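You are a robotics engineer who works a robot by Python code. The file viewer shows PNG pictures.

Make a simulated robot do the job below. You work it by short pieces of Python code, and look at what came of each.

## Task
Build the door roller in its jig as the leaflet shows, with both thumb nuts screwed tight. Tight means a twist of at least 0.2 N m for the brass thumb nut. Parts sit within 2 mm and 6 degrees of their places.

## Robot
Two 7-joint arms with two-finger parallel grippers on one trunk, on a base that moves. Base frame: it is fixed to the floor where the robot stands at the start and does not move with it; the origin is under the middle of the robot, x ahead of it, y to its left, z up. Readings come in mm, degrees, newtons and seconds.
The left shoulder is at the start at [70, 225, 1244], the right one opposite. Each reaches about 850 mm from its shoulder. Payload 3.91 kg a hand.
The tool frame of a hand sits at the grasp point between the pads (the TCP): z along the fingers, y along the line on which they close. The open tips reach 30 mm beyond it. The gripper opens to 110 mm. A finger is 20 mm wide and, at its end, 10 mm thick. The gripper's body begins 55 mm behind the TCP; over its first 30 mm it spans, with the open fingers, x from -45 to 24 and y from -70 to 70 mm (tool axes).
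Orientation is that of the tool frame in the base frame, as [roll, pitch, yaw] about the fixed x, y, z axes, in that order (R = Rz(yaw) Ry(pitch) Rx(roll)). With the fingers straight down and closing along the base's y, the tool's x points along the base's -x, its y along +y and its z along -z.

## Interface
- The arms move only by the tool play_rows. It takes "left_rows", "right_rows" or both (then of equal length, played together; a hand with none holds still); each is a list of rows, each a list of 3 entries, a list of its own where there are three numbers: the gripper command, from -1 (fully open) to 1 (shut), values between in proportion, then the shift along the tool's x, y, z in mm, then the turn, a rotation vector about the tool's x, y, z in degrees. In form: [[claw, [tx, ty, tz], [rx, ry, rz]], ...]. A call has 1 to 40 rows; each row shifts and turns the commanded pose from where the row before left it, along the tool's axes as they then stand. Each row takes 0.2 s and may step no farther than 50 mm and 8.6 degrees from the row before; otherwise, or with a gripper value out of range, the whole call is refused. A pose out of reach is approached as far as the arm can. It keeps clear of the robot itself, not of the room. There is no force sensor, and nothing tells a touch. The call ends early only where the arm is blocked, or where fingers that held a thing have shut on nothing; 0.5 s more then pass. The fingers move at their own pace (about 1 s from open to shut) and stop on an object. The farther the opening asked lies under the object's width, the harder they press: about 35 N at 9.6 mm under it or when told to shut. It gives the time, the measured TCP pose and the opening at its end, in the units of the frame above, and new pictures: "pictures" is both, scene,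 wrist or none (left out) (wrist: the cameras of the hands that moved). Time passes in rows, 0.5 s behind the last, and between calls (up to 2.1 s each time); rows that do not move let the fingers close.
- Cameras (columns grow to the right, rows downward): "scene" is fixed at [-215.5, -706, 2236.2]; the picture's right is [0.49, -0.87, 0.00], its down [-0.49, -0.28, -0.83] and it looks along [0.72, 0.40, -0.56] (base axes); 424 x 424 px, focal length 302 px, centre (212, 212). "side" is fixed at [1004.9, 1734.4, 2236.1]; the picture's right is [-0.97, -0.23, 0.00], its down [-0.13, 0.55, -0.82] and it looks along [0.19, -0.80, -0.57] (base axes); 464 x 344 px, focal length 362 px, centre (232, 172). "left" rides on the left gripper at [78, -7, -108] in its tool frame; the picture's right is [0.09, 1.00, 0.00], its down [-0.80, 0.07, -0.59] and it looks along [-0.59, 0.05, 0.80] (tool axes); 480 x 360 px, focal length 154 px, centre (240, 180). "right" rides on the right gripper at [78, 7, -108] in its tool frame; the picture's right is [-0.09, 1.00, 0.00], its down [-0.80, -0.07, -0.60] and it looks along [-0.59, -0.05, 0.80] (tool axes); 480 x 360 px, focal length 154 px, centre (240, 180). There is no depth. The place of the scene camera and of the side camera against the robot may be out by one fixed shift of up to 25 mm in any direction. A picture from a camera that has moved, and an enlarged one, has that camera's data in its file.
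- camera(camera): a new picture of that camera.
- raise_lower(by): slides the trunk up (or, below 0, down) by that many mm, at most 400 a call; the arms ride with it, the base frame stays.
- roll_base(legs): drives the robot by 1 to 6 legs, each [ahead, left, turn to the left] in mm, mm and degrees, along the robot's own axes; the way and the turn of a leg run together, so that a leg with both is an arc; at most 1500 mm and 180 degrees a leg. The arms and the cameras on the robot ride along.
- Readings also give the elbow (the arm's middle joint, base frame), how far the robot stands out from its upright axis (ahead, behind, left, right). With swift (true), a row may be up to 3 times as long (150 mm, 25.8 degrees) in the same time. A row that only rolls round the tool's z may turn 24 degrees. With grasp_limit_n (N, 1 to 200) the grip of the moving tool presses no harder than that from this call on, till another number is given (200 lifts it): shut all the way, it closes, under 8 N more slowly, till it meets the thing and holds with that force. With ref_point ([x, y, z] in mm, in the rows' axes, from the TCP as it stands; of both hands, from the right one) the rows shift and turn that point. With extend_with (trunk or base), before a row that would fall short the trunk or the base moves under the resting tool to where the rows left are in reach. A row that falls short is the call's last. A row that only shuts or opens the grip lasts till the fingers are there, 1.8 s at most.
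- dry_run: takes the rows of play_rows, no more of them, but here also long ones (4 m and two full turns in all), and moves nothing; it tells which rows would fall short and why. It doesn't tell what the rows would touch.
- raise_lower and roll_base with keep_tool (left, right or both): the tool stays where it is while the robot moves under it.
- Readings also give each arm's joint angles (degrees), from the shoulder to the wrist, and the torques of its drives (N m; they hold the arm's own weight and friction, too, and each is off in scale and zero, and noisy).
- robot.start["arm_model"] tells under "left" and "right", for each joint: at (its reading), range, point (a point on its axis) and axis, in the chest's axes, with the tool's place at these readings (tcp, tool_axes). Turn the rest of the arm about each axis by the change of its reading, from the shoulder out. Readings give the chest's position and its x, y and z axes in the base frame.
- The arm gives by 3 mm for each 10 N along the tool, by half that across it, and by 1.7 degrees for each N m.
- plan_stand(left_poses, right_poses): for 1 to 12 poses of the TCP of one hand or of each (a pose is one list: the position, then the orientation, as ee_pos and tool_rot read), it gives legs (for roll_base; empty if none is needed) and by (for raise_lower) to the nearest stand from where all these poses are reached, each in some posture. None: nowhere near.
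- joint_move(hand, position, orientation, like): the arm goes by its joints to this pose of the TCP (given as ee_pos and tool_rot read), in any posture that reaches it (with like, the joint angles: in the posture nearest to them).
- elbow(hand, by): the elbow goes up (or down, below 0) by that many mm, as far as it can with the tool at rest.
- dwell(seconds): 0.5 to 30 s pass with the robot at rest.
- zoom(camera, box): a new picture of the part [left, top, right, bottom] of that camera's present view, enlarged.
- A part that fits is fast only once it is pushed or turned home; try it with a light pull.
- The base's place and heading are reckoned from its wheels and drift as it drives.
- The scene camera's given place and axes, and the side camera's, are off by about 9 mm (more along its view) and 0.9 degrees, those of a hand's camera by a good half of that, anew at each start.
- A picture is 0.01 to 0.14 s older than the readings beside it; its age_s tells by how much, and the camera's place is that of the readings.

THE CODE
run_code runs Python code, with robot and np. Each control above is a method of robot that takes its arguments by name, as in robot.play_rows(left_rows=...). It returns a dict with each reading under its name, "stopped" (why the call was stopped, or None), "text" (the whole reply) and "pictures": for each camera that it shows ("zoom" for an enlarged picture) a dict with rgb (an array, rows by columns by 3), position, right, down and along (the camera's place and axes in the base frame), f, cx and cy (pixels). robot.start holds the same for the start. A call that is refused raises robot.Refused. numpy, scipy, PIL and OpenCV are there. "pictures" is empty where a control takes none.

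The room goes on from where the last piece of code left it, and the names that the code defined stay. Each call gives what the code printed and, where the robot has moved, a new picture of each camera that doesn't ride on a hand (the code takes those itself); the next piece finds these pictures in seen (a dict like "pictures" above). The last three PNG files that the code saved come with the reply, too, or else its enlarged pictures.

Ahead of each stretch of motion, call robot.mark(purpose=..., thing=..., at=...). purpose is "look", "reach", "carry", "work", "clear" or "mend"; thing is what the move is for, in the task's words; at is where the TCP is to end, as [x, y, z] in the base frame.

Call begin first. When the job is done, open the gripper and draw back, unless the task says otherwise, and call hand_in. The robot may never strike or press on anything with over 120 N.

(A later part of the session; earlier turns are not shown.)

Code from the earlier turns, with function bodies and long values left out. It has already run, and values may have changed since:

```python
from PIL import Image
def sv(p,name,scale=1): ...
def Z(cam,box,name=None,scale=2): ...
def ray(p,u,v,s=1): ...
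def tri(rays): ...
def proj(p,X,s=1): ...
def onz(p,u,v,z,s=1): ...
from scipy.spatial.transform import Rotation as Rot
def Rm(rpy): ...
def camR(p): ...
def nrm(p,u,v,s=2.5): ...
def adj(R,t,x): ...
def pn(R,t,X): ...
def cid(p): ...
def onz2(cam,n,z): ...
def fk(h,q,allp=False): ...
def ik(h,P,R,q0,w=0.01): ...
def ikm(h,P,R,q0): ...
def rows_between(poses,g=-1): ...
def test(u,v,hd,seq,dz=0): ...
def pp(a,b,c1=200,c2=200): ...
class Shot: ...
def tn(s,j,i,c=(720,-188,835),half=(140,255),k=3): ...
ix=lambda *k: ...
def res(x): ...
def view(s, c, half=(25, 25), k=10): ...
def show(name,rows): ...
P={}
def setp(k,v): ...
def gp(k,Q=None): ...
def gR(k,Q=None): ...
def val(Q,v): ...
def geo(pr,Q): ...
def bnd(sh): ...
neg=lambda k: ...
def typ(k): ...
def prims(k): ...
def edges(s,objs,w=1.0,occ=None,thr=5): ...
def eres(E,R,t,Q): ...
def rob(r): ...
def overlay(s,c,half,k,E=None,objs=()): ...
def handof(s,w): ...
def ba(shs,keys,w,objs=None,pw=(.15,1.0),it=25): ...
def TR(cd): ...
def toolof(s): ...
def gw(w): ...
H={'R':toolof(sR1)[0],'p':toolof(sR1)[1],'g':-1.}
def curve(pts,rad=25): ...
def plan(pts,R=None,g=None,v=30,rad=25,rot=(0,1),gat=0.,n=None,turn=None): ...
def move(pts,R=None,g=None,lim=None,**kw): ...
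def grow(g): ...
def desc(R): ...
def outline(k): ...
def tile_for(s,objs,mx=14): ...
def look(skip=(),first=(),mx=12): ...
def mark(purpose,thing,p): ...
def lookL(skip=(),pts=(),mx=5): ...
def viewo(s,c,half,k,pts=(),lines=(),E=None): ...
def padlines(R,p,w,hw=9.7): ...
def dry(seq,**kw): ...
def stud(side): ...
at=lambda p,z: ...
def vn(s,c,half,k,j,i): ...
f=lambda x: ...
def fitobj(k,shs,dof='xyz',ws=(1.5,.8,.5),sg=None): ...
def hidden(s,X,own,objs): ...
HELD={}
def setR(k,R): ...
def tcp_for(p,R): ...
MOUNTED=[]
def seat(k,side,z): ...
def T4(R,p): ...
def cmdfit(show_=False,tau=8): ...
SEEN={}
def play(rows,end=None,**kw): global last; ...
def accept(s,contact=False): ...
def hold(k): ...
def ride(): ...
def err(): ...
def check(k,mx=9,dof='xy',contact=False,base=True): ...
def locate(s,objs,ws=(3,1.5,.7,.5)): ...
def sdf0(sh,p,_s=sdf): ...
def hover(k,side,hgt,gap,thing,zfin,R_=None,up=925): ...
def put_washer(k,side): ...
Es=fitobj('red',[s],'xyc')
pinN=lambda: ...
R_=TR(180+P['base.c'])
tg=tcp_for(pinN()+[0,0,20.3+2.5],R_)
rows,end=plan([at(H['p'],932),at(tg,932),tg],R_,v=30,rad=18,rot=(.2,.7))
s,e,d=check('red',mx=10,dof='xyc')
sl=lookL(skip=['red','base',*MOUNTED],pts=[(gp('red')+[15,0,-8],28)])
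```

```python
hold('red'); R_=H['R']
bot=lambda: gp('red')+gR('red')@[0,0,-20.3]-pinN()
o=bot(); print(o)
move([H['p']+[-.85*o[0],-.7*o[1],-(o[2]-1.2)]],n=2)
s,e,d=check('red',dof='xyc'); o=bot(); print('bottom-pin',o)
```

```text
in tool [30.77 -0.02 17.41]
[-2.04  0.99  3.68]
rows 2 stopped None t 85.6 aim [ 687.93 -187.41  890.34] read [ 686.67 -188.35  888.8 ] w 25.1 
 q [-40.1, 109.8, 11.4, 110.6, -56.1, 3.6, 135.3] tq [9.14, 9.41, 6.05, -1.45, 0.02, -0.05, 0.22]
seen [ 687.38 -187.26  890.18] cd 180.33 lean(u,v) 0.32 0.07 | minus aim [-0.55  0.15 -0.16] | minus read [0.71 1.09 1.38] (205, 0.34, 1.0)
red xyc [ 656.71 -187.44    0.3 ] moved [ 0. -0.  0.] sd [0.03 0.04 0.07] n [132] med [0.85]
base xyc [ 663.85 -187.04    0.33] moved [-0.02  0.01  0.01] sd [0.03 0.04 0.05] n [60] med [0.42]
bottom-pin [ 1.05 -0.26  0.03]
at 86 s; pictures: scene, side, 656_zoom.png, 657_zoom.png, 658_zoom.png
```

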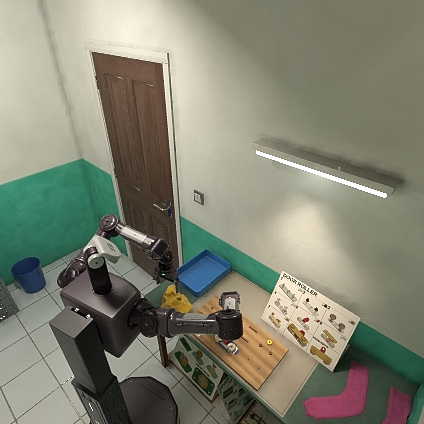

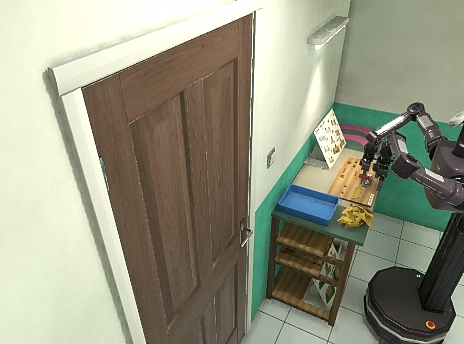

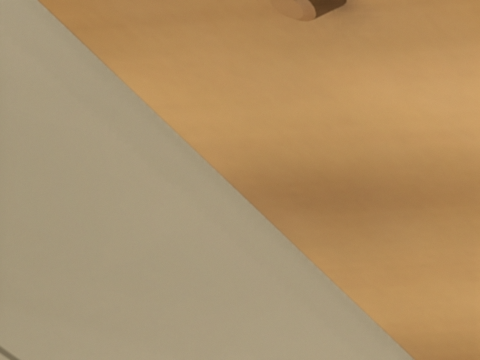

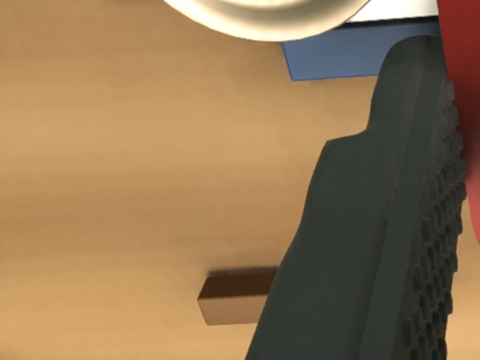

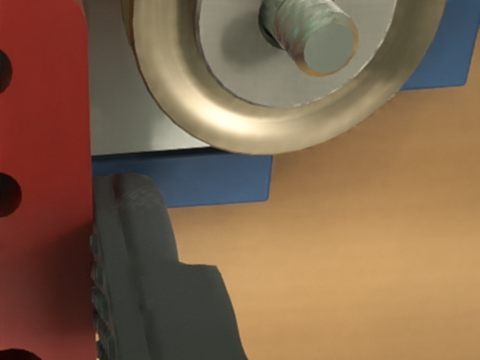

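```python
move([H['p']+[-.85,.2,-.3],H['p']+[-.85,.2,-4.5]],n=4,rad=.4)
s,e,d=check('red',dof='xyc',contact=True); o=bot(); print('bottom-pin',o)
if abs(e[2])<1.3 and np.linalg.norm(d)<.5:
    move([H['p']+[-.5*o[0],-.5*o[1],859.3-gp('red')[2]]],n=4)
    s,e,d=check('red',dof='xyc',contact=True); print('bottom-pin',bot())
sl=lookL(skip=['red','base',*MOUNTED],pts=[(gp('red')+[15,0,-8],28)])
fitobj('red',[s,sl],'xyzabc',ws=(.8,.5),sg=dict(a=1,b=1))
show('a.png',[[viewo(x,gp('red')+[15,0,-8],(36,50),9,pts=np.vstack([outline('red')]))] for x in(s,sl)])
```

```text
rows 4 stopped None t 86.5 aim [ 687.01 -187.19  885.82] read [ 686.79 -188.84  884.9 ] w 25.1 
 q [-41.0, 109.9, 11.5, 110.4, -55.4, 3.4, 135.3] tq [9.5, 9.61, 6.18, -1.63, 0.0, -0.17, 0.19]
seen [ 686.93 -187.37  886.17] cd 180.33 lean(u,v) 0.33 0.11 | minus aim [-0.09 -0.18  0.35] | minus read [0.13 1.47 1.27] (199, 0.34, 0.98)
red xyc [ 656.27 -187.54    0.31] moved [ 0.   -0.01  0.01] sd [0.03 0.04 0.07] n [132] med [0.82]
base xyc [ 663.87 -187.06    0.35] moved [ 0.02 -0.02  0.03] sd [0.03 0.04 0.05] n [62] med [0.37]
bottom-pin [ 0.58 -0.32 -3.99]
rows 4 stopped None t 87.9 aim [ 686.72 -187.03  876.54] read [ 685.09 -188.24  877.2 ] w 25.1 
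 q [-44.0, 110.9, 12.4, 109.5, -53.5, 3.2, 135.6] tq [9.1, 8.61, 6.07, -1.37, 0.59, -0.39, 0.2]
seen [ 687.03 -187.38  877.67] cd 180.32 lean(u,v) 0.26 -0.04 | minus aim [ 0.31 -0.35  1.13] | minus read [1.94 0.86 0.47] (182, 0.37, 0.97)
red xyc [ 656.35 -187.6     0.32] moved [ 0.   -0.02  0.03] sd [0.03 0.04 0.07] n [132] med [0.85]
base xyc [ 663.91 -187.07    0.34] moved [ 0.04 -0.01 -0.01] sd [0.03 0.04 0.05] n [57] med [0.39]
bottom-pin [  0.6   -0.41 -12.44]
left cam [ 510.19  118.62 1196.34] (342, 0.22, 0.94)
red xyzabc [ 656.32 -187.6   860.22    0.05   -0.23    0.32] moved [-0.03 -0.01  0.1  -0.08  0.06  0.02] sd [0.03 0.04 0.07 0.25 0.08 0.07] n [132, 87] med [0.86, 0.6]
at 88 s; pictures: scene, side, a.png
```

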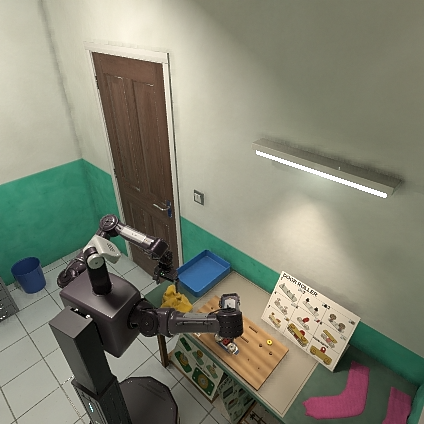

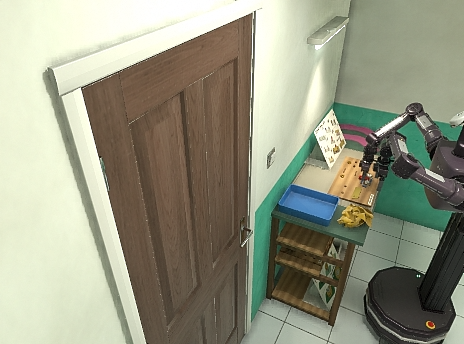

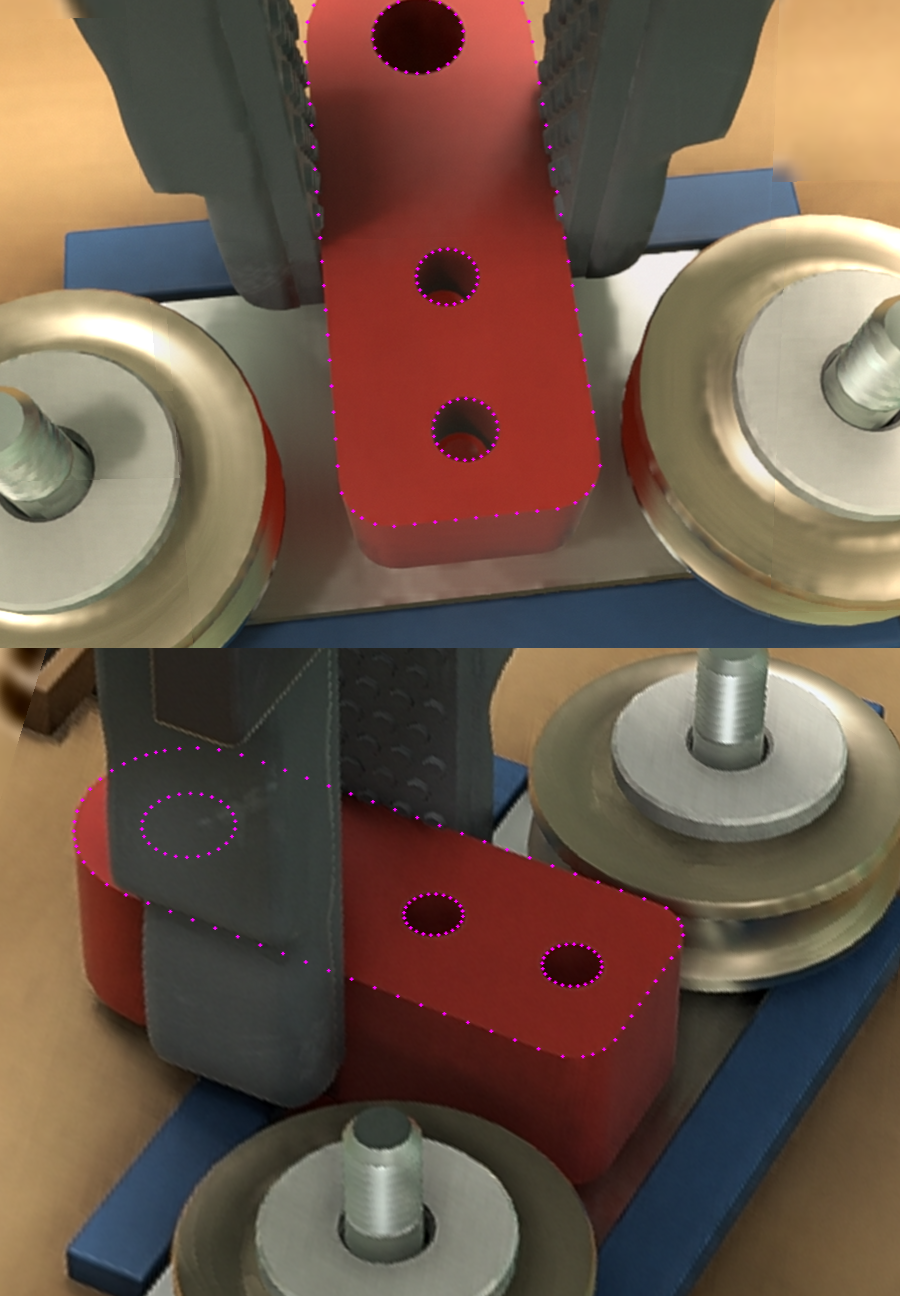

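```python
def plan2(pts,R,g=None,v=30,rad=20,rot=(0,1),gat=0.,turn=0,w=8.0):
    cv=curve([H['p']]+list(pts),rad); S=np.r_[0,np.cumsum(np.linalg.norm(np.diff(cv,axis=0),axis=1)+1e-9)]
    rv=Rot.from_matrix((Rm([0,0,turn])@H['R']).T@R).as_rotvec(); ang=np.hypot(np.degrees(np.linalg.norm(rv)),turn)
    fr=np.linspace(0,1,2001); d=((fr>rot[0])&(fr<=rot[1]))*1.; d=np.convolve(d,np.hanning(161),'same'); d[0]=0; fq=np.cumsum(d)/d.sum()
    sm=(fr[1:]+fr[:-1])/2*S[-1]; vv=np.minimum(v,np.minimum(np.sqrt(2*16*sm),np.sqrt(2*6*(S[-1]-sm))))
    t=np.r_[0,np.cumsum(np.maximum(np.diff(fr)*S[-1]/vv,np.diff(fq)*ang/w))]; n=int(np.ceil(t[-1])); tt=np.linspace(0,t[-1],n+1)
    a_=np.interp(tt,t,fr); b_=np.interp(tt,t,fq)
    ps=[(np.array([np.interp(a*S[-1],S,cv[:,i]) for i in range(3)]),Rm([0,0,turn*b])@H['R']@Rot.from_rotvec(rv*b).as_matrix()) for a,b in zip(a_,b_)]
    rows=rows_between(ps,H['g'])
    if g is not None:
        for r_,a in zip(rows,a_[1:]):
            if a>=gat: r_[0]=g
    return rows
def go(rows,**kw):
    d=robot.dry_run(right_rows=rows)['text']; assert d.startswith('every'),d
    return play(rows,**kw)
th=7.5; Rp=Rm([0,th,0])@TR(270); Tp=np.array([692.6,-19.,838.4]); tgp=Tp-30*Rp[:,2]
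rows=plan2([at(H['p'],924),at(tgp-Rp[:,2]*50,924),tgp-Rp[:,2]*9],Rp,gw(47),rot=(.14,.85),gat=.12,turn=90,rad=18)
for r_ in rows: r_[0]=min(r_[0],gw(33))
print(len(rows),robot.dry_run(right_rows=rows)['text'])
MOUNTED.append('red')
mark('clear','red hanger',at(H['p'],915)); play([grow(gw(33))])
mark('reach','cover plate',tgp); go(rows)
s=look(skip=['base',*MOUNTED],first=['pl']); accept(s)
sl=lookL(skip=['base',*MOUNTED],pts=[(gp('red')+[20,0,-8],35),(stud('L'),15),(stud('R'),15),(Tp,30)]); fitobj('base',[sl],'xyc'); fitobj('red',[sl],'xyzbc',sg=dict(x=.5,y=.3))
s.grab(Tp+[0,0,5],30)
show('a.png',[[viewo(s,Tp+[0,0,4],(25,45),11,pts=outline('pl'),lines=padlines(SEEN['R'],SEEN['p'],s.w))],[viewo(sl,gp('base')+[10,0,15],(45,55),9,pts=outline('red'))]])
```

```text
17 every row is in reach
rows 1 stopped None t 88.9 aim [ 686.72 -187.03  876.54] read [ 687.06 -189.49  876.  ] w 33.1 
 q [-44.3, 111.0, 12.5, 109.4, -53.3, 3.3, 135.7] tq [9.02, 8.77, 5.62, -1.44, 0.01, -0.07, 0.16]
rows 17 stopped None t 92.7 aim [697.69 -19.   877.07] read [697.49 -21.16 878.3 ] w 47.3 
 q [-63.7, 141.9, 31.1, 104.8, -47.0, 17.2, 74.5] tq [15.07, 2.44, 4.46, -1.91, -0.06, -0.11, 0.19]
seen [698.08 -19.51 877.94] cd 269.97 lean(u,v) -7.40 -0.05 | minus aim [ 0.39 -0.51  0.87] | minus read [ 0.59  1.65 -0.36] (197, 0.51, 0.94)
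left cam [ 510.72  118.71 1196.  ] (260, 0.27, 0.9)
base xyc [ 663.82 -187.04    0.31] moved [-0.08  0.04 -0.03] sd [0.05 0.05 0.07] n [73] med [0.27]
red xyzbc [ 655.19 -187.65  858.56   -3.27    0.43] moved [-1.13 -0.06 -1.65 -3.03  0.12] sd [0.14 0.27 0.3  0.19 0.19] n [150] med [0.36]
at 93 s; pictures: scene, side, a.png
```

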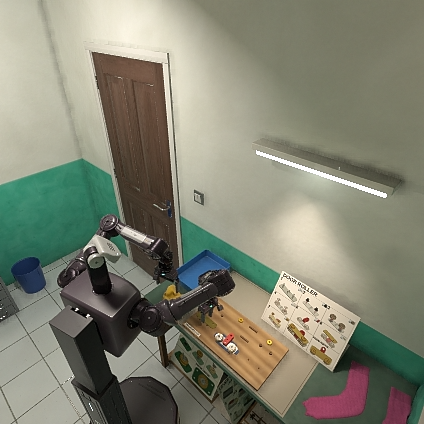

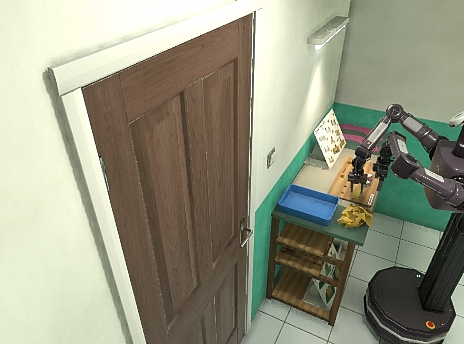

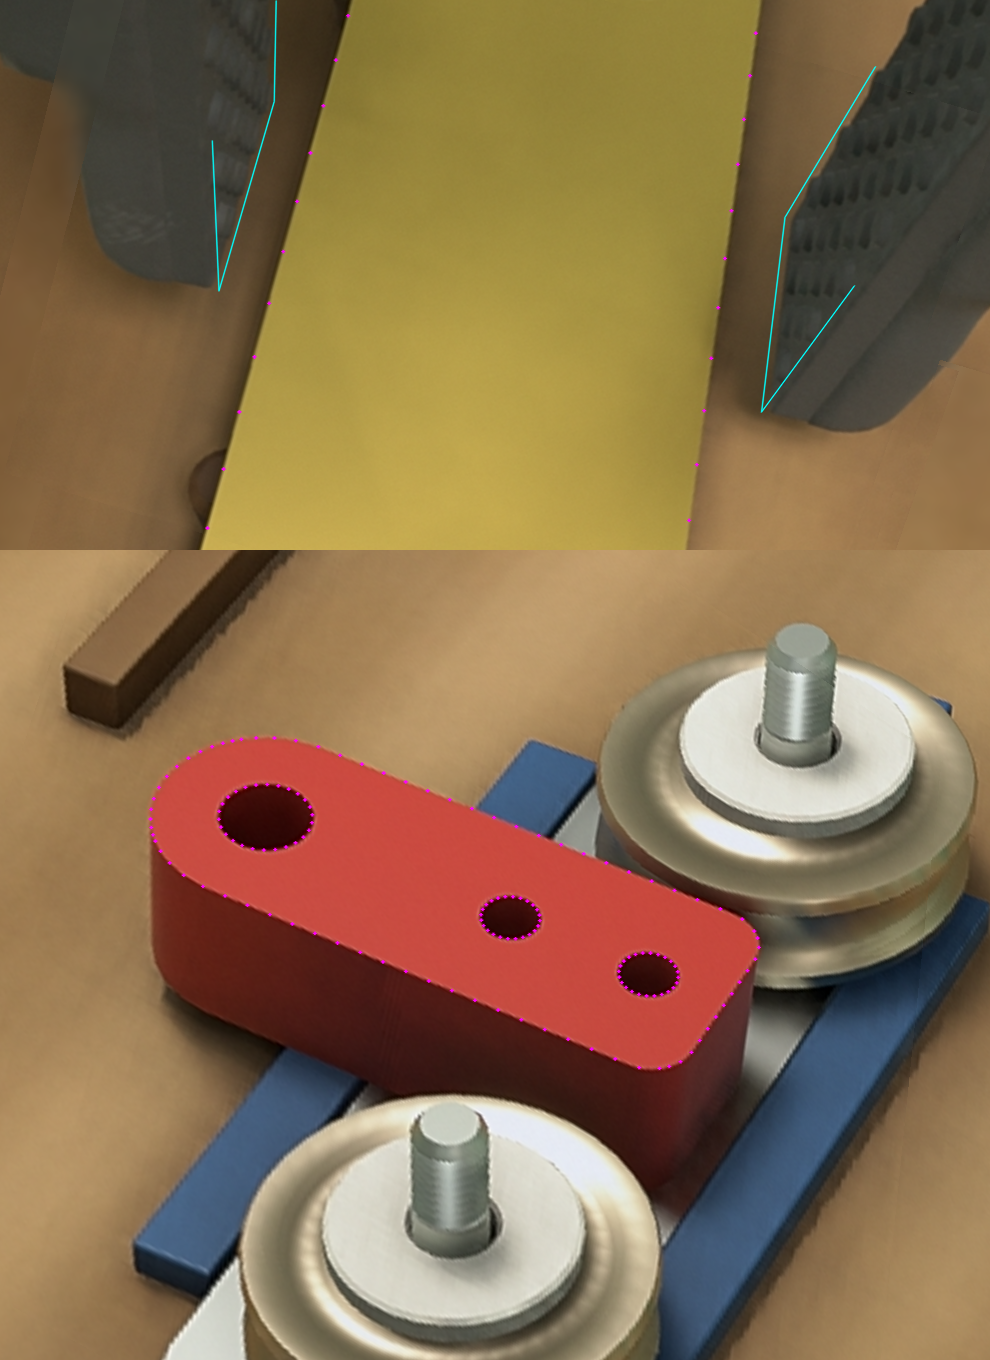

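```python
rows,end=plan([tgp-.5*(SEEN['p']-H['p'])],Rp,n=4); play(rows)
s=look(skip=['base',*MOUNTED],first=['pl'],mx=8); accept(s,True)
T_=SEEN['p']+30*SEEN['R'][:,2]; print('tip centre',T_,'want',Tp)
if abs(T_[0]-Tp[0])<1.3 and T_[2]<Tp[2]+1.1:
    play([grow(1)],grasp_limit_n=25)
    s=look(skip=['pl','base',*MOUNTED],first=['pl']); accept(s,True); Es=fitobj('pl',[s],'xyzabc'); hold('pl')
s.grab(Tp+[0,0,2],32)
show('a.png',[[viewo(s,Tp+[0,0,4],(25,45),12,pts=outline('pl'),lines=padlines(SEEN['R'],SEEN['p'],s.w))]])
```

```text
rows 4 stopped None t 93.6 aim [696.36 -18.77 867.79] read [697.22 -20.51 868.7 ] w 46.7 
 q [-65.0, 142.3, 31.1, 104.3, -46.1, 16.4, 74.7] tq [13.35, 2.27, 3.79, -2.23, -0.03, -0.33, 0.1]
seen [696.7  -18.53 869.76] cd 269.97 lean(u,v) -7.32 0.03 | minus aim [0.34 0.25 1.97] | minus read [-0.51  1.98  1.06] (191, 0.47, 0.95)
tip centre [692.87 -18.51 840.  ] want [692.6 -19.  838.4]
at 94 s; pictures: scene, side, a.png
```

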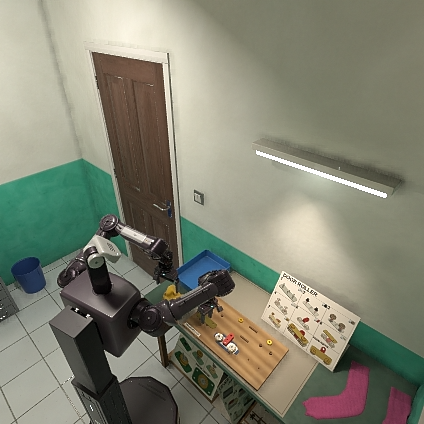

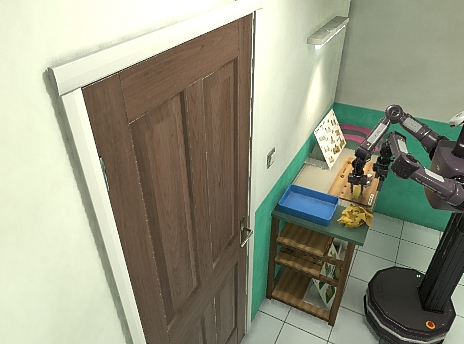

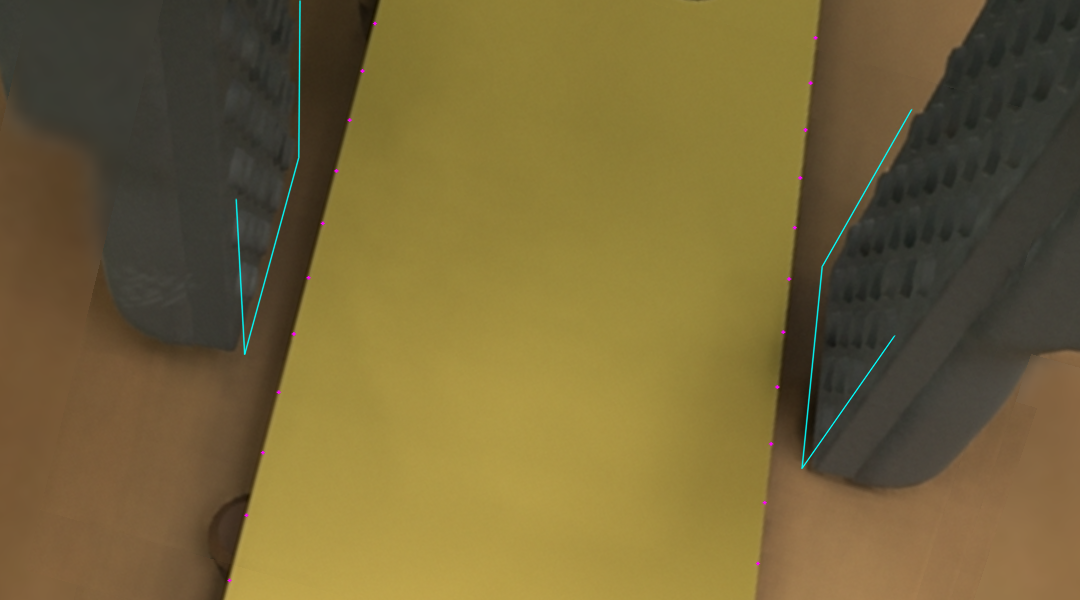

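```python
play([grow(1)],grasp_limit_n=25)
s=look(skip=['pl','base',*MOUNTED],first=['pl']); accept(s,True); Es=fitobj('pl',[s],'xyzabc'); hold('pl')
print('tip centre',SEEN['p']+30*SEEN['R'][:,2])
def plate_in_tool():
    for x in(-13,27): print(' edge',x,'top',HELD['o']+HELD['R']@[x,0,0],'bottom',HELD['o']+HELD['R']@[x,0,-3])
plate_in_tool()
s.grab(Tp+[0,0,2],32)
show('a.png',[[viewo(s,Tp+[0,-20,4],(50,45),10,pts=outline('pl'),E=Es[0],lines=padlines(SEEN['R'],SEEN['p'],s.w))]])
```

```text
rows 1 stopped None t 94.6 aim [696.36 -18.77 867.79] read [697.63 -20.51 868.2 ] w 39.2 
 q [-65.1, 142.5, 31.1, 104.2, -46.1, 16.3, 74.7] tq [13.8, 2.17, 3.73, -1.25, -0.1, -0.08, 0.14]
seen [697.34 -18.53 869.18] cd 270.02 lean(u,v) -7.38 -0.14 | minus aim [0.98 0.25 1.39] | minus read [-0.29  1.98  0.98] (84, 0.2, 0.94)
pl xyzabc [700.82 -21.79 841.2   -0.52   9.96 180.04] moved [ 0.4  -0.02  0.51 -0.5  -0.65  0.05] sd [0.03 0.03 0.11 0.13 0.85 0.04] n [103] med [0.32]
in tool [ 3.19 -7.05 27.31]
tip centre [693.48 -18.6  839.43]
 edge -13 top [  3.19 -20.04  27.89] bottom [  3.21 -19.9   30.89]
 edge 27 top [ 3.19 19.92 26.1 ] bottom [ 3.21 20.06 29.1 ]
at 95 s; pictures: scene, side, a.png
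```

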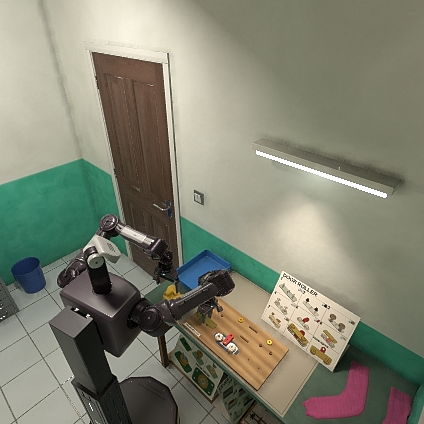

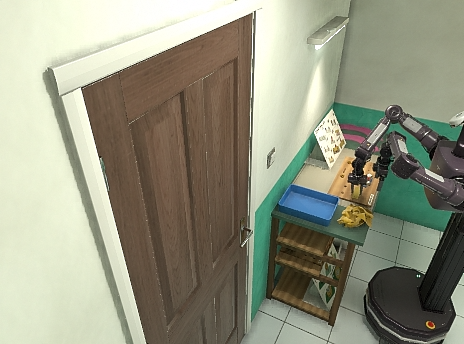

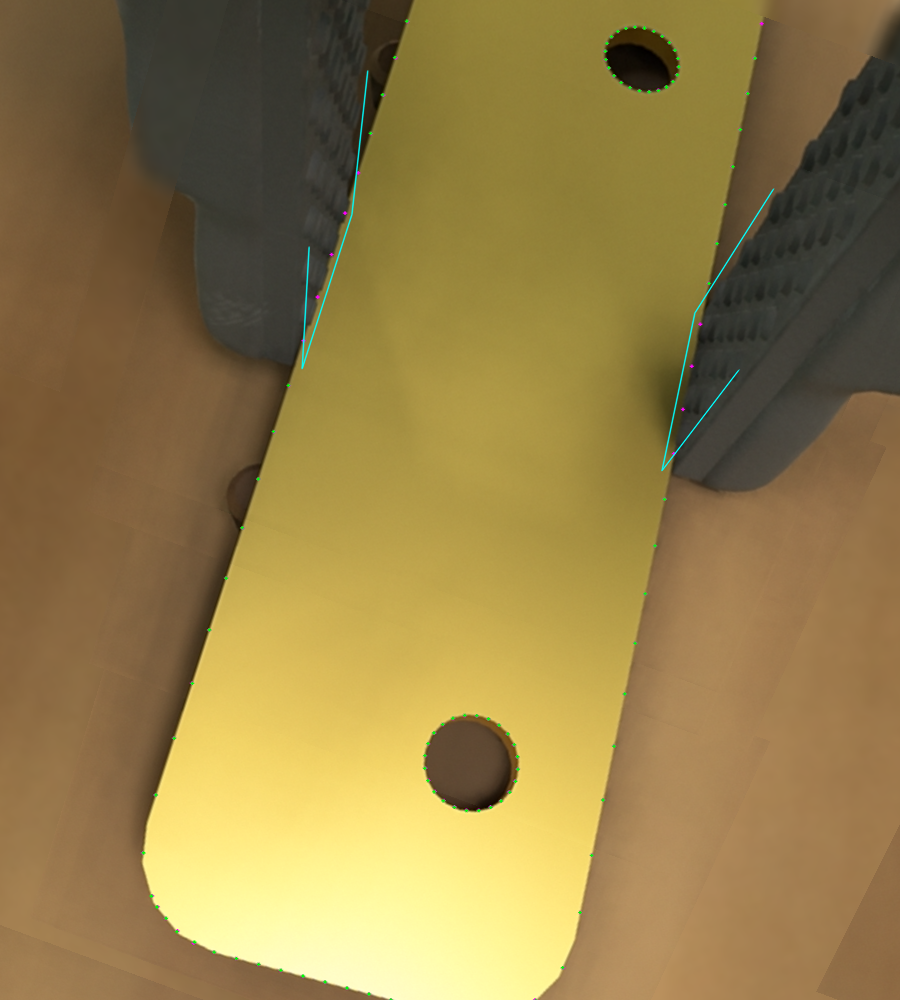

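```python
mid=lambda:(stud('L')+stud('R'))/2
mark('carry','cover plate onto both studs',[663.8,-190.2,890])
move([H['p']+[0,0,12]],n=3)
s,e,d=check('pl',dof='xyzabc',base=False)
sl=lookL(skip=['pl','base',*MOUNTED],pts=[(gp('pl')+[-7,35,0],35),(gp('pl')+[-7,-35,0],35)])
Es=fitobj('pl',[s,sl],'xyzabc'); hold('pl'); plate_in_tool()
show('a.png',[[viewo(sl,gp('pl')+[-7,0,0],(60,55),8,pts=outline('pl'),E=Es[1])]])
```

```text
rows 3 stopped None t 95.8 aim [696.36 -18.77 879.79] read [695.93 -19.91 879.7 ] w 39.2 
 q [-63.3, 142.1, 31.1, 105.2, -47.3, 17.3, 74.9] tq [15.52, 3.35, 5.16, -2.23, -0.25, 0.08, 0.22]
seen [696.35 -18.9  879.95] cd 269.99 lean(u,v) -7.51 -0.22 | minus aim [-0.01 -0.13  0.16] | minus read [0.42 1.01 0.25] (99, 0.35, 0.97)
pl xyzabc [699.76 -22.21 851.96  -0.58   9.93 180.  ] moved [-0.   -0.   -0.01  0.   -0.16 -0.  ] sd [0.03 0.03 0.11 0.13 0.86 0.04] n [102] med [0.31]
left cam [ 510.68  118.37 1195.97] (193, 0.33, 0.9)
pl xyzabc [699.76 -22.23 851.98  -0.59  10.26 180.01] moved [ 0.   -0.02  0.02  0.    0.17  0.01] sd [0.02 0.03 0.1  0.13 0.32 0.03] n [103, 61] med [0.32, 0.41]
in tool [ 3.22 -7.05 27.29]
 edge -13 top [  3.22 -20.03  27.91] bottom [  3.23 -19.89  30.91]
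 edge 27 top [ 3.22 19.92 26.01] bottom [ 3.24 20.06 29.  ]
at 96 s; pictures: scene, side, a.png
```

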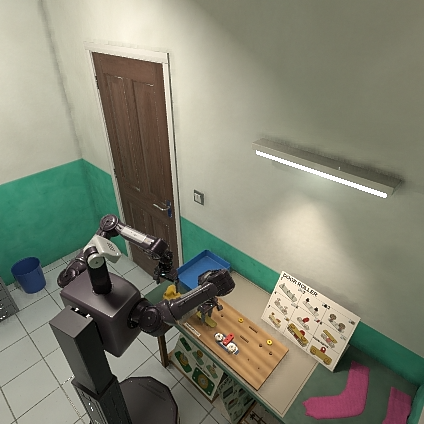

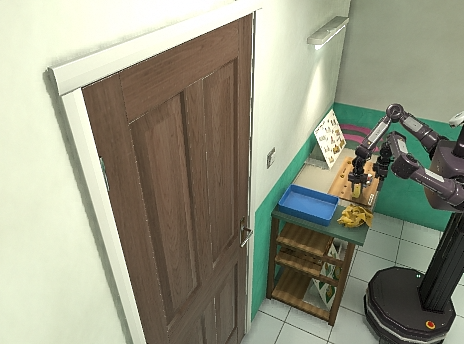

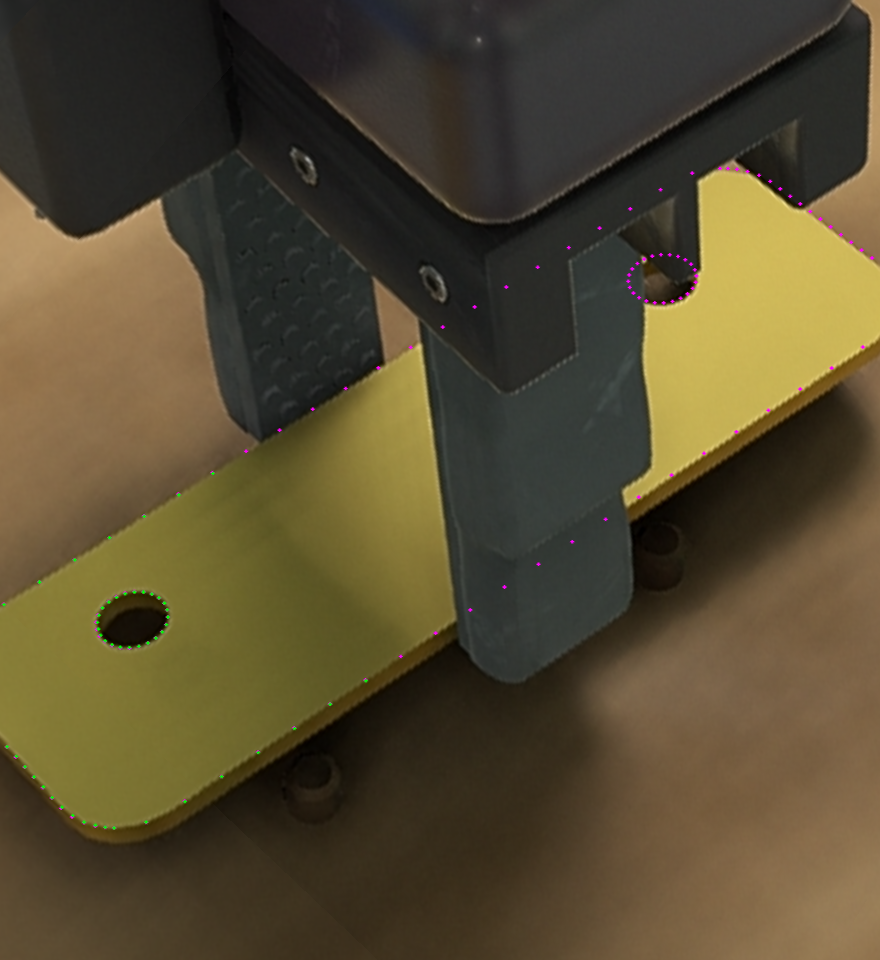

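```python
Rpl=Rm([0,-2.6,0])@Rm([0,0,P['base.c']]); R_=Rpl@HELD['R'].T; print(desc(R_))
tg=tcp_for(mid()+[0,0,3+3.5],R_)
rows=plan2([at(H['p'],928),at(tg,928),tg],R_,rot=(.14,.9),turn=180,rad=16)
go(rows)
s,e,d=check('pl',dof='xyzac',mx=12)
sl=lookL(skip=['pl','base',*MOUNTED],pts=[(gp('pl')+[7,35,0],32),(gp('pl')+[7,-35,0],32)])
fitobj('base',[s,sl],'xyc'); Es=fitobj('pl',[s,sl],'xyzabc'); hold('pl')
def holes(): return [gp('pl')+gR('pl')@[0,y,-3]-stud(sd) for y,sd in((42,'L'),(-42,'R'))]
print(holes())
show('a.png',[[viewo(x,gp('pl')+[5,0,-5],(65,45),8,pts=np.vstack([outline('pl'),outline('base')]),E=E) for x,E in zip((s,sl),Es)]])
```

```text
cd 90.29 lean(u,v) -0.13 -0.38
rows 27 stopped None t 101.4 aim [ 663.91 -190.07  908.09] read [ 663.96 -190.76  908.7 ] w 39.2 
 q [-29.6, 131.8, -12.7, 118.7, -32.5, 11.6, -123.2] tq [10.35, 8.97, 3.47, -2.4, -0.06, -0.23, 0.22]
seen [ 664.57 -190.84  908.97] cd 90.32 lean(u,v) -0.07 -0.23 | minus aim [ 0.66 -0.77  0.88] | minus read [ 0.61 -0.08  0.27] (168, 0.22, 0.95)
pl xyzac [ 657.46 -187.8   881.66    0.18    0.36] moved [-0.01 -0.03 -0.01  0.02  0.02] sd [0.03 0.03 0.11 0.14 0.04] n [102] med [0.4]
base xyc [ 663.83 -187.16    0.24] moved [ 0.01 -0.13 -0.08] sd [0.32 0.06 0.37] n [11] med [0.16]
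left cam [ 510.86  118.08 1194.99] (223, 0.29, 0.94)
base xyc [ 663.54 -187.13   -0.15] moved [-0.29  0.03 -0.38] sd [0.1  0.05 0.18] n [11, 27] med [0.38, 0.49]
pl xyzabc [ 657.41 -187.82  881.2    -0.29   -2.51    0.39] moved [-0.06 -0.05 -0.47 -0.44  0.15  0.05] sd [0.03 0.03 0.06 0.06 0.29 0.04] n [102, 76] med [0.76, 0.54]
in tool [ 3.17 -7.11 27.76]
[array([ 0.65, -0.73,  3.69]), array([ 1.43, -0.72,  4.14])]
at 101 s; pictures: scene, side, a.png
```

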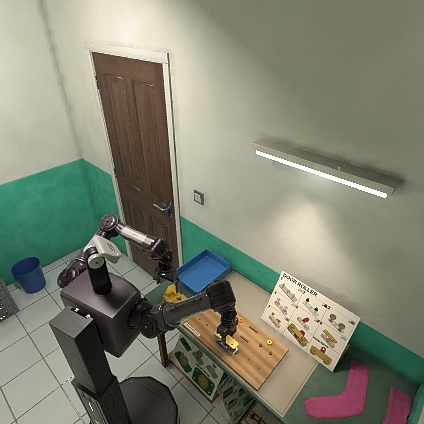

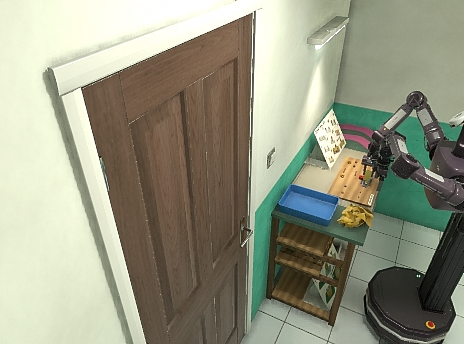

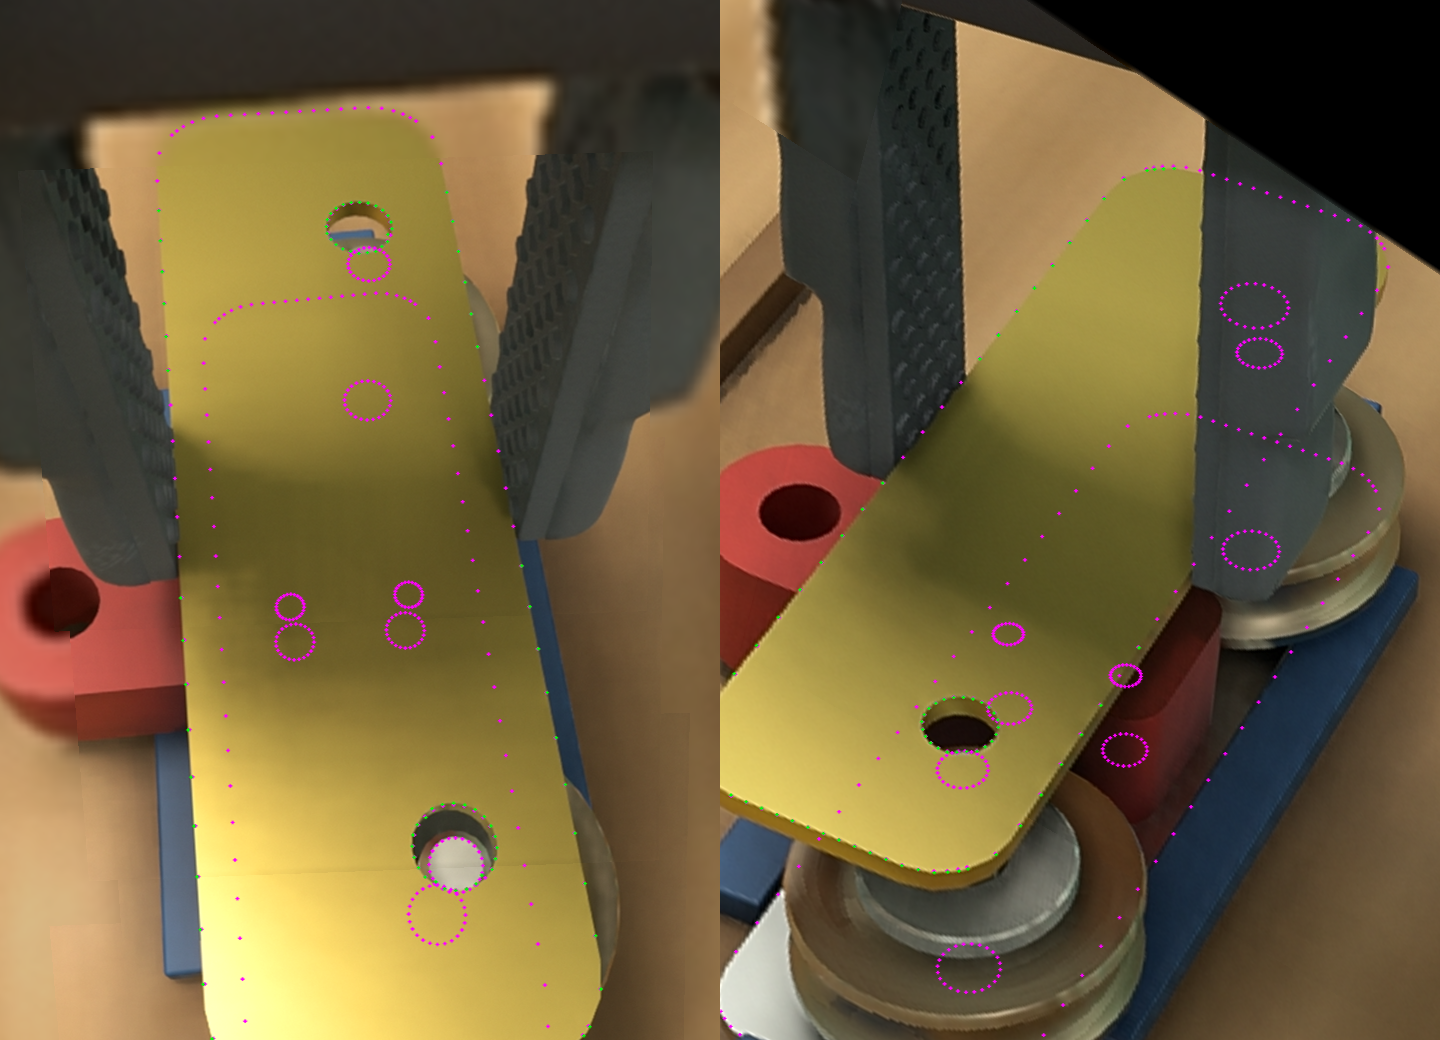

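```python
P['base.x'],P['base.y'],P['base.c']=663.83,-187.05,.32
fitobj('pl',[s],'xyzac'); hold('pl'); hs=holes(); print(hs); o=(hs[0]+hs[1])/2
move([H['p']+[-.7*o[0],-.7*o[1],-(o[2]-1.2)]],n=2)
s,e,d=check('pl',dof='xyzac',mx=10,base=False); hs=holes(); print(hs); o=(hs[0]+hs[1])/2
if max(np.linalg.norm(h[:2]) for h in hs)<.9:
    move([H['p']+[-.7*o[0],-.7*o[1],-.5],H['p']+[-.7*o[0],-.7*o[1],-o[2]-3]],n=4,rad=.4)
    s,e,d=check('pl',dof='xyzac',mx=10,base=False,contact=True); print(holes())
show('a.png',[[viewo(s,gp('pl')+[5,0,-5],(65,45),8,pts=np.vstack([outline('pl'),outline('base')]))]])
```

```text
pl xyzac [ 657.47 -187.8   881.66    0.17    0.36] moved [ 0.06  0.02  0.46  0.46 -0.04] sd [0.03 0.03 0.11 0.14 0.04] n [102] med [0.4]
in tool [ 3.19 -7.05 27.31]
[array([ 0.77, -0.7 ,  4.48]), array([ 0.83, -0.7 ,  4.26])]
rows 2 stopped None t 102.3 aim [ 663.43 -189.68  905.02] read [ 663.02 -191.93  905.5 ] w 39.2 
 q [-30.2, 131.5, -12.5, 118.7, -32.3, 11.0, -123.1] tq [10.33, 8.71, 3.16, -2.45, 0.06, -0.26, 0.17]
seen [ 663.52 -190.33  905.58] cd 90.26 lean(u,v) -0.00 -0.23 | minus aim [ 0.09 -0.65  0.57] | minus read [0.5  1.6  0.08] (165, 0.24, 0.95)
pl xyzac [ 656.45 -187.28  878.26    0.19    0.29] moved [ 0.   -0.   -0.01  0.01 -0.01] sd [0.03 0.03 0.11 0.13 0.04] n [103] med [0.42]
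[array([-0.19, -0.18,  1.1 ]), array([-0.22, -0.18,  0.86])]
rows 4 stopped None t 103.4 aim [ 663.59 -189.64  901.1 ] read [ 662.89 -191.03  899.4 ] w 39.2 
 q [-31.4, 131.2, -12.0, 118.3, -32.0, 10.5, -123.2] tq [9.43, 8.53, 3.39, -2.86, 0.06, -0.16, 0.12]
seen [ 663.57 -190.28  900.97] cd 90.26 lean(u,v) -0.03 -0.22 | minus aim [-0.02 -0.64 -0.13] | minus read [0.68 0.75 1.57] (162, 0.23, 0.94)
pl xyzac [ 656.5  -187.22  873.66    0.12    0.29] moved [ 0.01  0.01  0.   -0.05 -0.  ] sd [0.03 0.03 0.11 0.13 0.04] n [103] med [0.39]
[array([-0.16, -0.13, -3.51]), array([-0.19, -0.13, -3.75])]
at 103 s; pictures: scene, side, a.png
```

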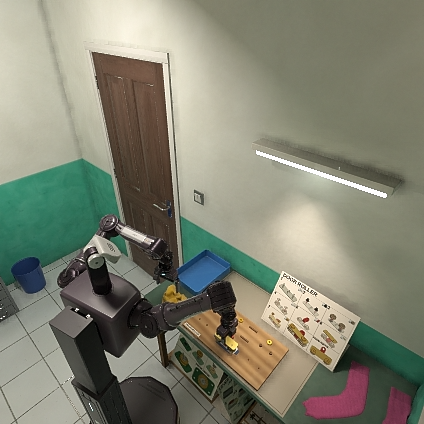

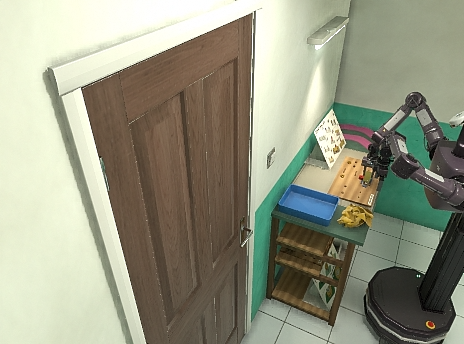

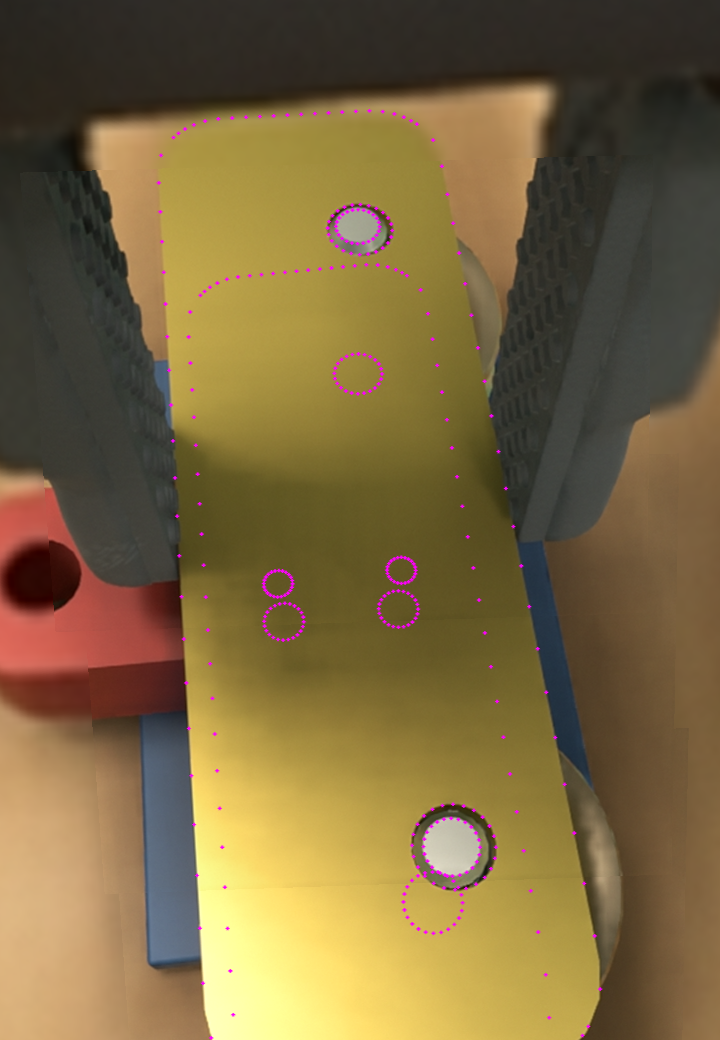

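```python
move([at(H['p']+[.1,.1,0],890.8)],n=4)
s,e,d=check('pl',dof='xyzac',mx=10,base=False,contact=True); print(holes())
assert gp('pl')[2]<864.6
MOUNTED.append('pl')
mark('clear','cover plate',at(H['p'],915)); play([grow(gw(48))])
cdA=90+P['nutA.c']; R_=TR(cdA); tg=at(gp('nutA'),869.8)
mark('reach','thumb nut',tg)
go(plan2([at(H['p'],928),at(tg,924),at(tg,884)],R_,gw(40),rot=(.2,.8),gat=.3,rad=18))
s=look(skip=['base',*MOUNTED],first=['nutA']); accept(s)
setp('pl',at(mid(),862.5))
sl=lookL(skip=['base',*MOUNTED],pts=[(gp('pl')+[7,35,0],32),(gp('pl')+[7,-35,0],32),(gp('red')+[45,0,-5],20)]); fitobj('base',[sl],'xyc'); fitobj('pl',[sl],'xyzabc',sg=dict(x=.4,y=.4)); fitobj('red',[sl],'xyzbc',sg=dict(x=.3,y=.3))
fitobj('nutA',[s],'c')
show('a.png',[[viewo(s,gp('nutA'),(22,45),11,pts=outline('nutA'),lines=padlines(SEEN['R'],SEEN['p'],s.w))],[viewo(sl,gp('base')+[10,0,20],(55,55),9,pts=outline('pl'))]])
```

```text
rows 4 stopped None t 104.5 aim [ 663.69 -189.54  890.8 ] read [ 664.01 -190.95  890.8 ] w 39.2 
 q [-33.8, 130.6, -11.1, 117.3, -31.4, 9.6, -123.3] tq [9.68, 8.45, 3.31, -2.41, -0.04, -0.22, 0.12]
seen [ 664.24 -190.55  891.33] cd 90.25 lean(u,v) 0.04 -0.16 | minus aim [ 0.55 -1.01  0.53] | minus read [0.23 0.4  0.53] (154, 0.24, 0.91)
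pl xyzac [ 657.19 -187.47  863.94    0.37    0.27] moved [ 0.   -0.01 -0.07  0.13 -0.02] sd [0.03 0.04 0.14 0.21 0.05] n [70] med [0.43]
[array([  0.55,  -0.36, -13.11]), array([  0.51,  -0.36, -13.44])]
rows 1 stopped None t 105.3 aim [ 663.69 -189.54  890.8 ] read [ 662.7  -191.49  890.2 ] w 48.4 
 q [-33.8, 130.6, -11.1, 117.4, -31.4, 9.6, -123.3] tq [9.88, 8.82, 2.81, -2.02, -0.04, -0.19, 0.15]
rows 11 stopped None t 108.0 aim [ 817.74 -159.5   884.  ] read [ 817.4  -160.71  882.4 ] w 41.4 
 q [-60.7, 140.0, 13.6, 83.7, -34.9, 26.9, -140.2] tq [16.5, 4.63, 3.27, -4.18, -0.03, -0.22, 0.18]
seen [ 818.74 -158.86  883.31] cd 107.61 lean(u,v) -0.02 0.18 | minus aim [ 1.    0.63 -0.69] | minus read [1.34 1.84 0.91] (99, 0.67, 0.78)
left cam [ 511.04  118.58 1195.36] (291, 0.34, 0.9)
base xyc [ 663.83 -186.91    0.31] moved [-0.    0.14 -0.01] sd [0.05 0.05 0.07] n [68] med [0.3]
pl xyzabc [ 656.44 -187.08  862.28    0.01   -2.24    0.14] moved [-0.36  0.01 -0.22 -0.22  0.38 -0.14] sd [0.16 0.31 0.36 0.08 0.21 0.07] n [113] med [0.26]
red xyzbc [ 655.13 -187.64  858.25   -3.32    0.56] moved [-0.05  0.01 -0.31 -0.05  0.13] sd [0.24 0.28 0.43 0.53 0.53] n [61] med [0.22]
nutA c [17.92] moved [0.46] sd [0.98] n [72] med [0.78]
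at 108 s; pictures: scene, side, a.png
```

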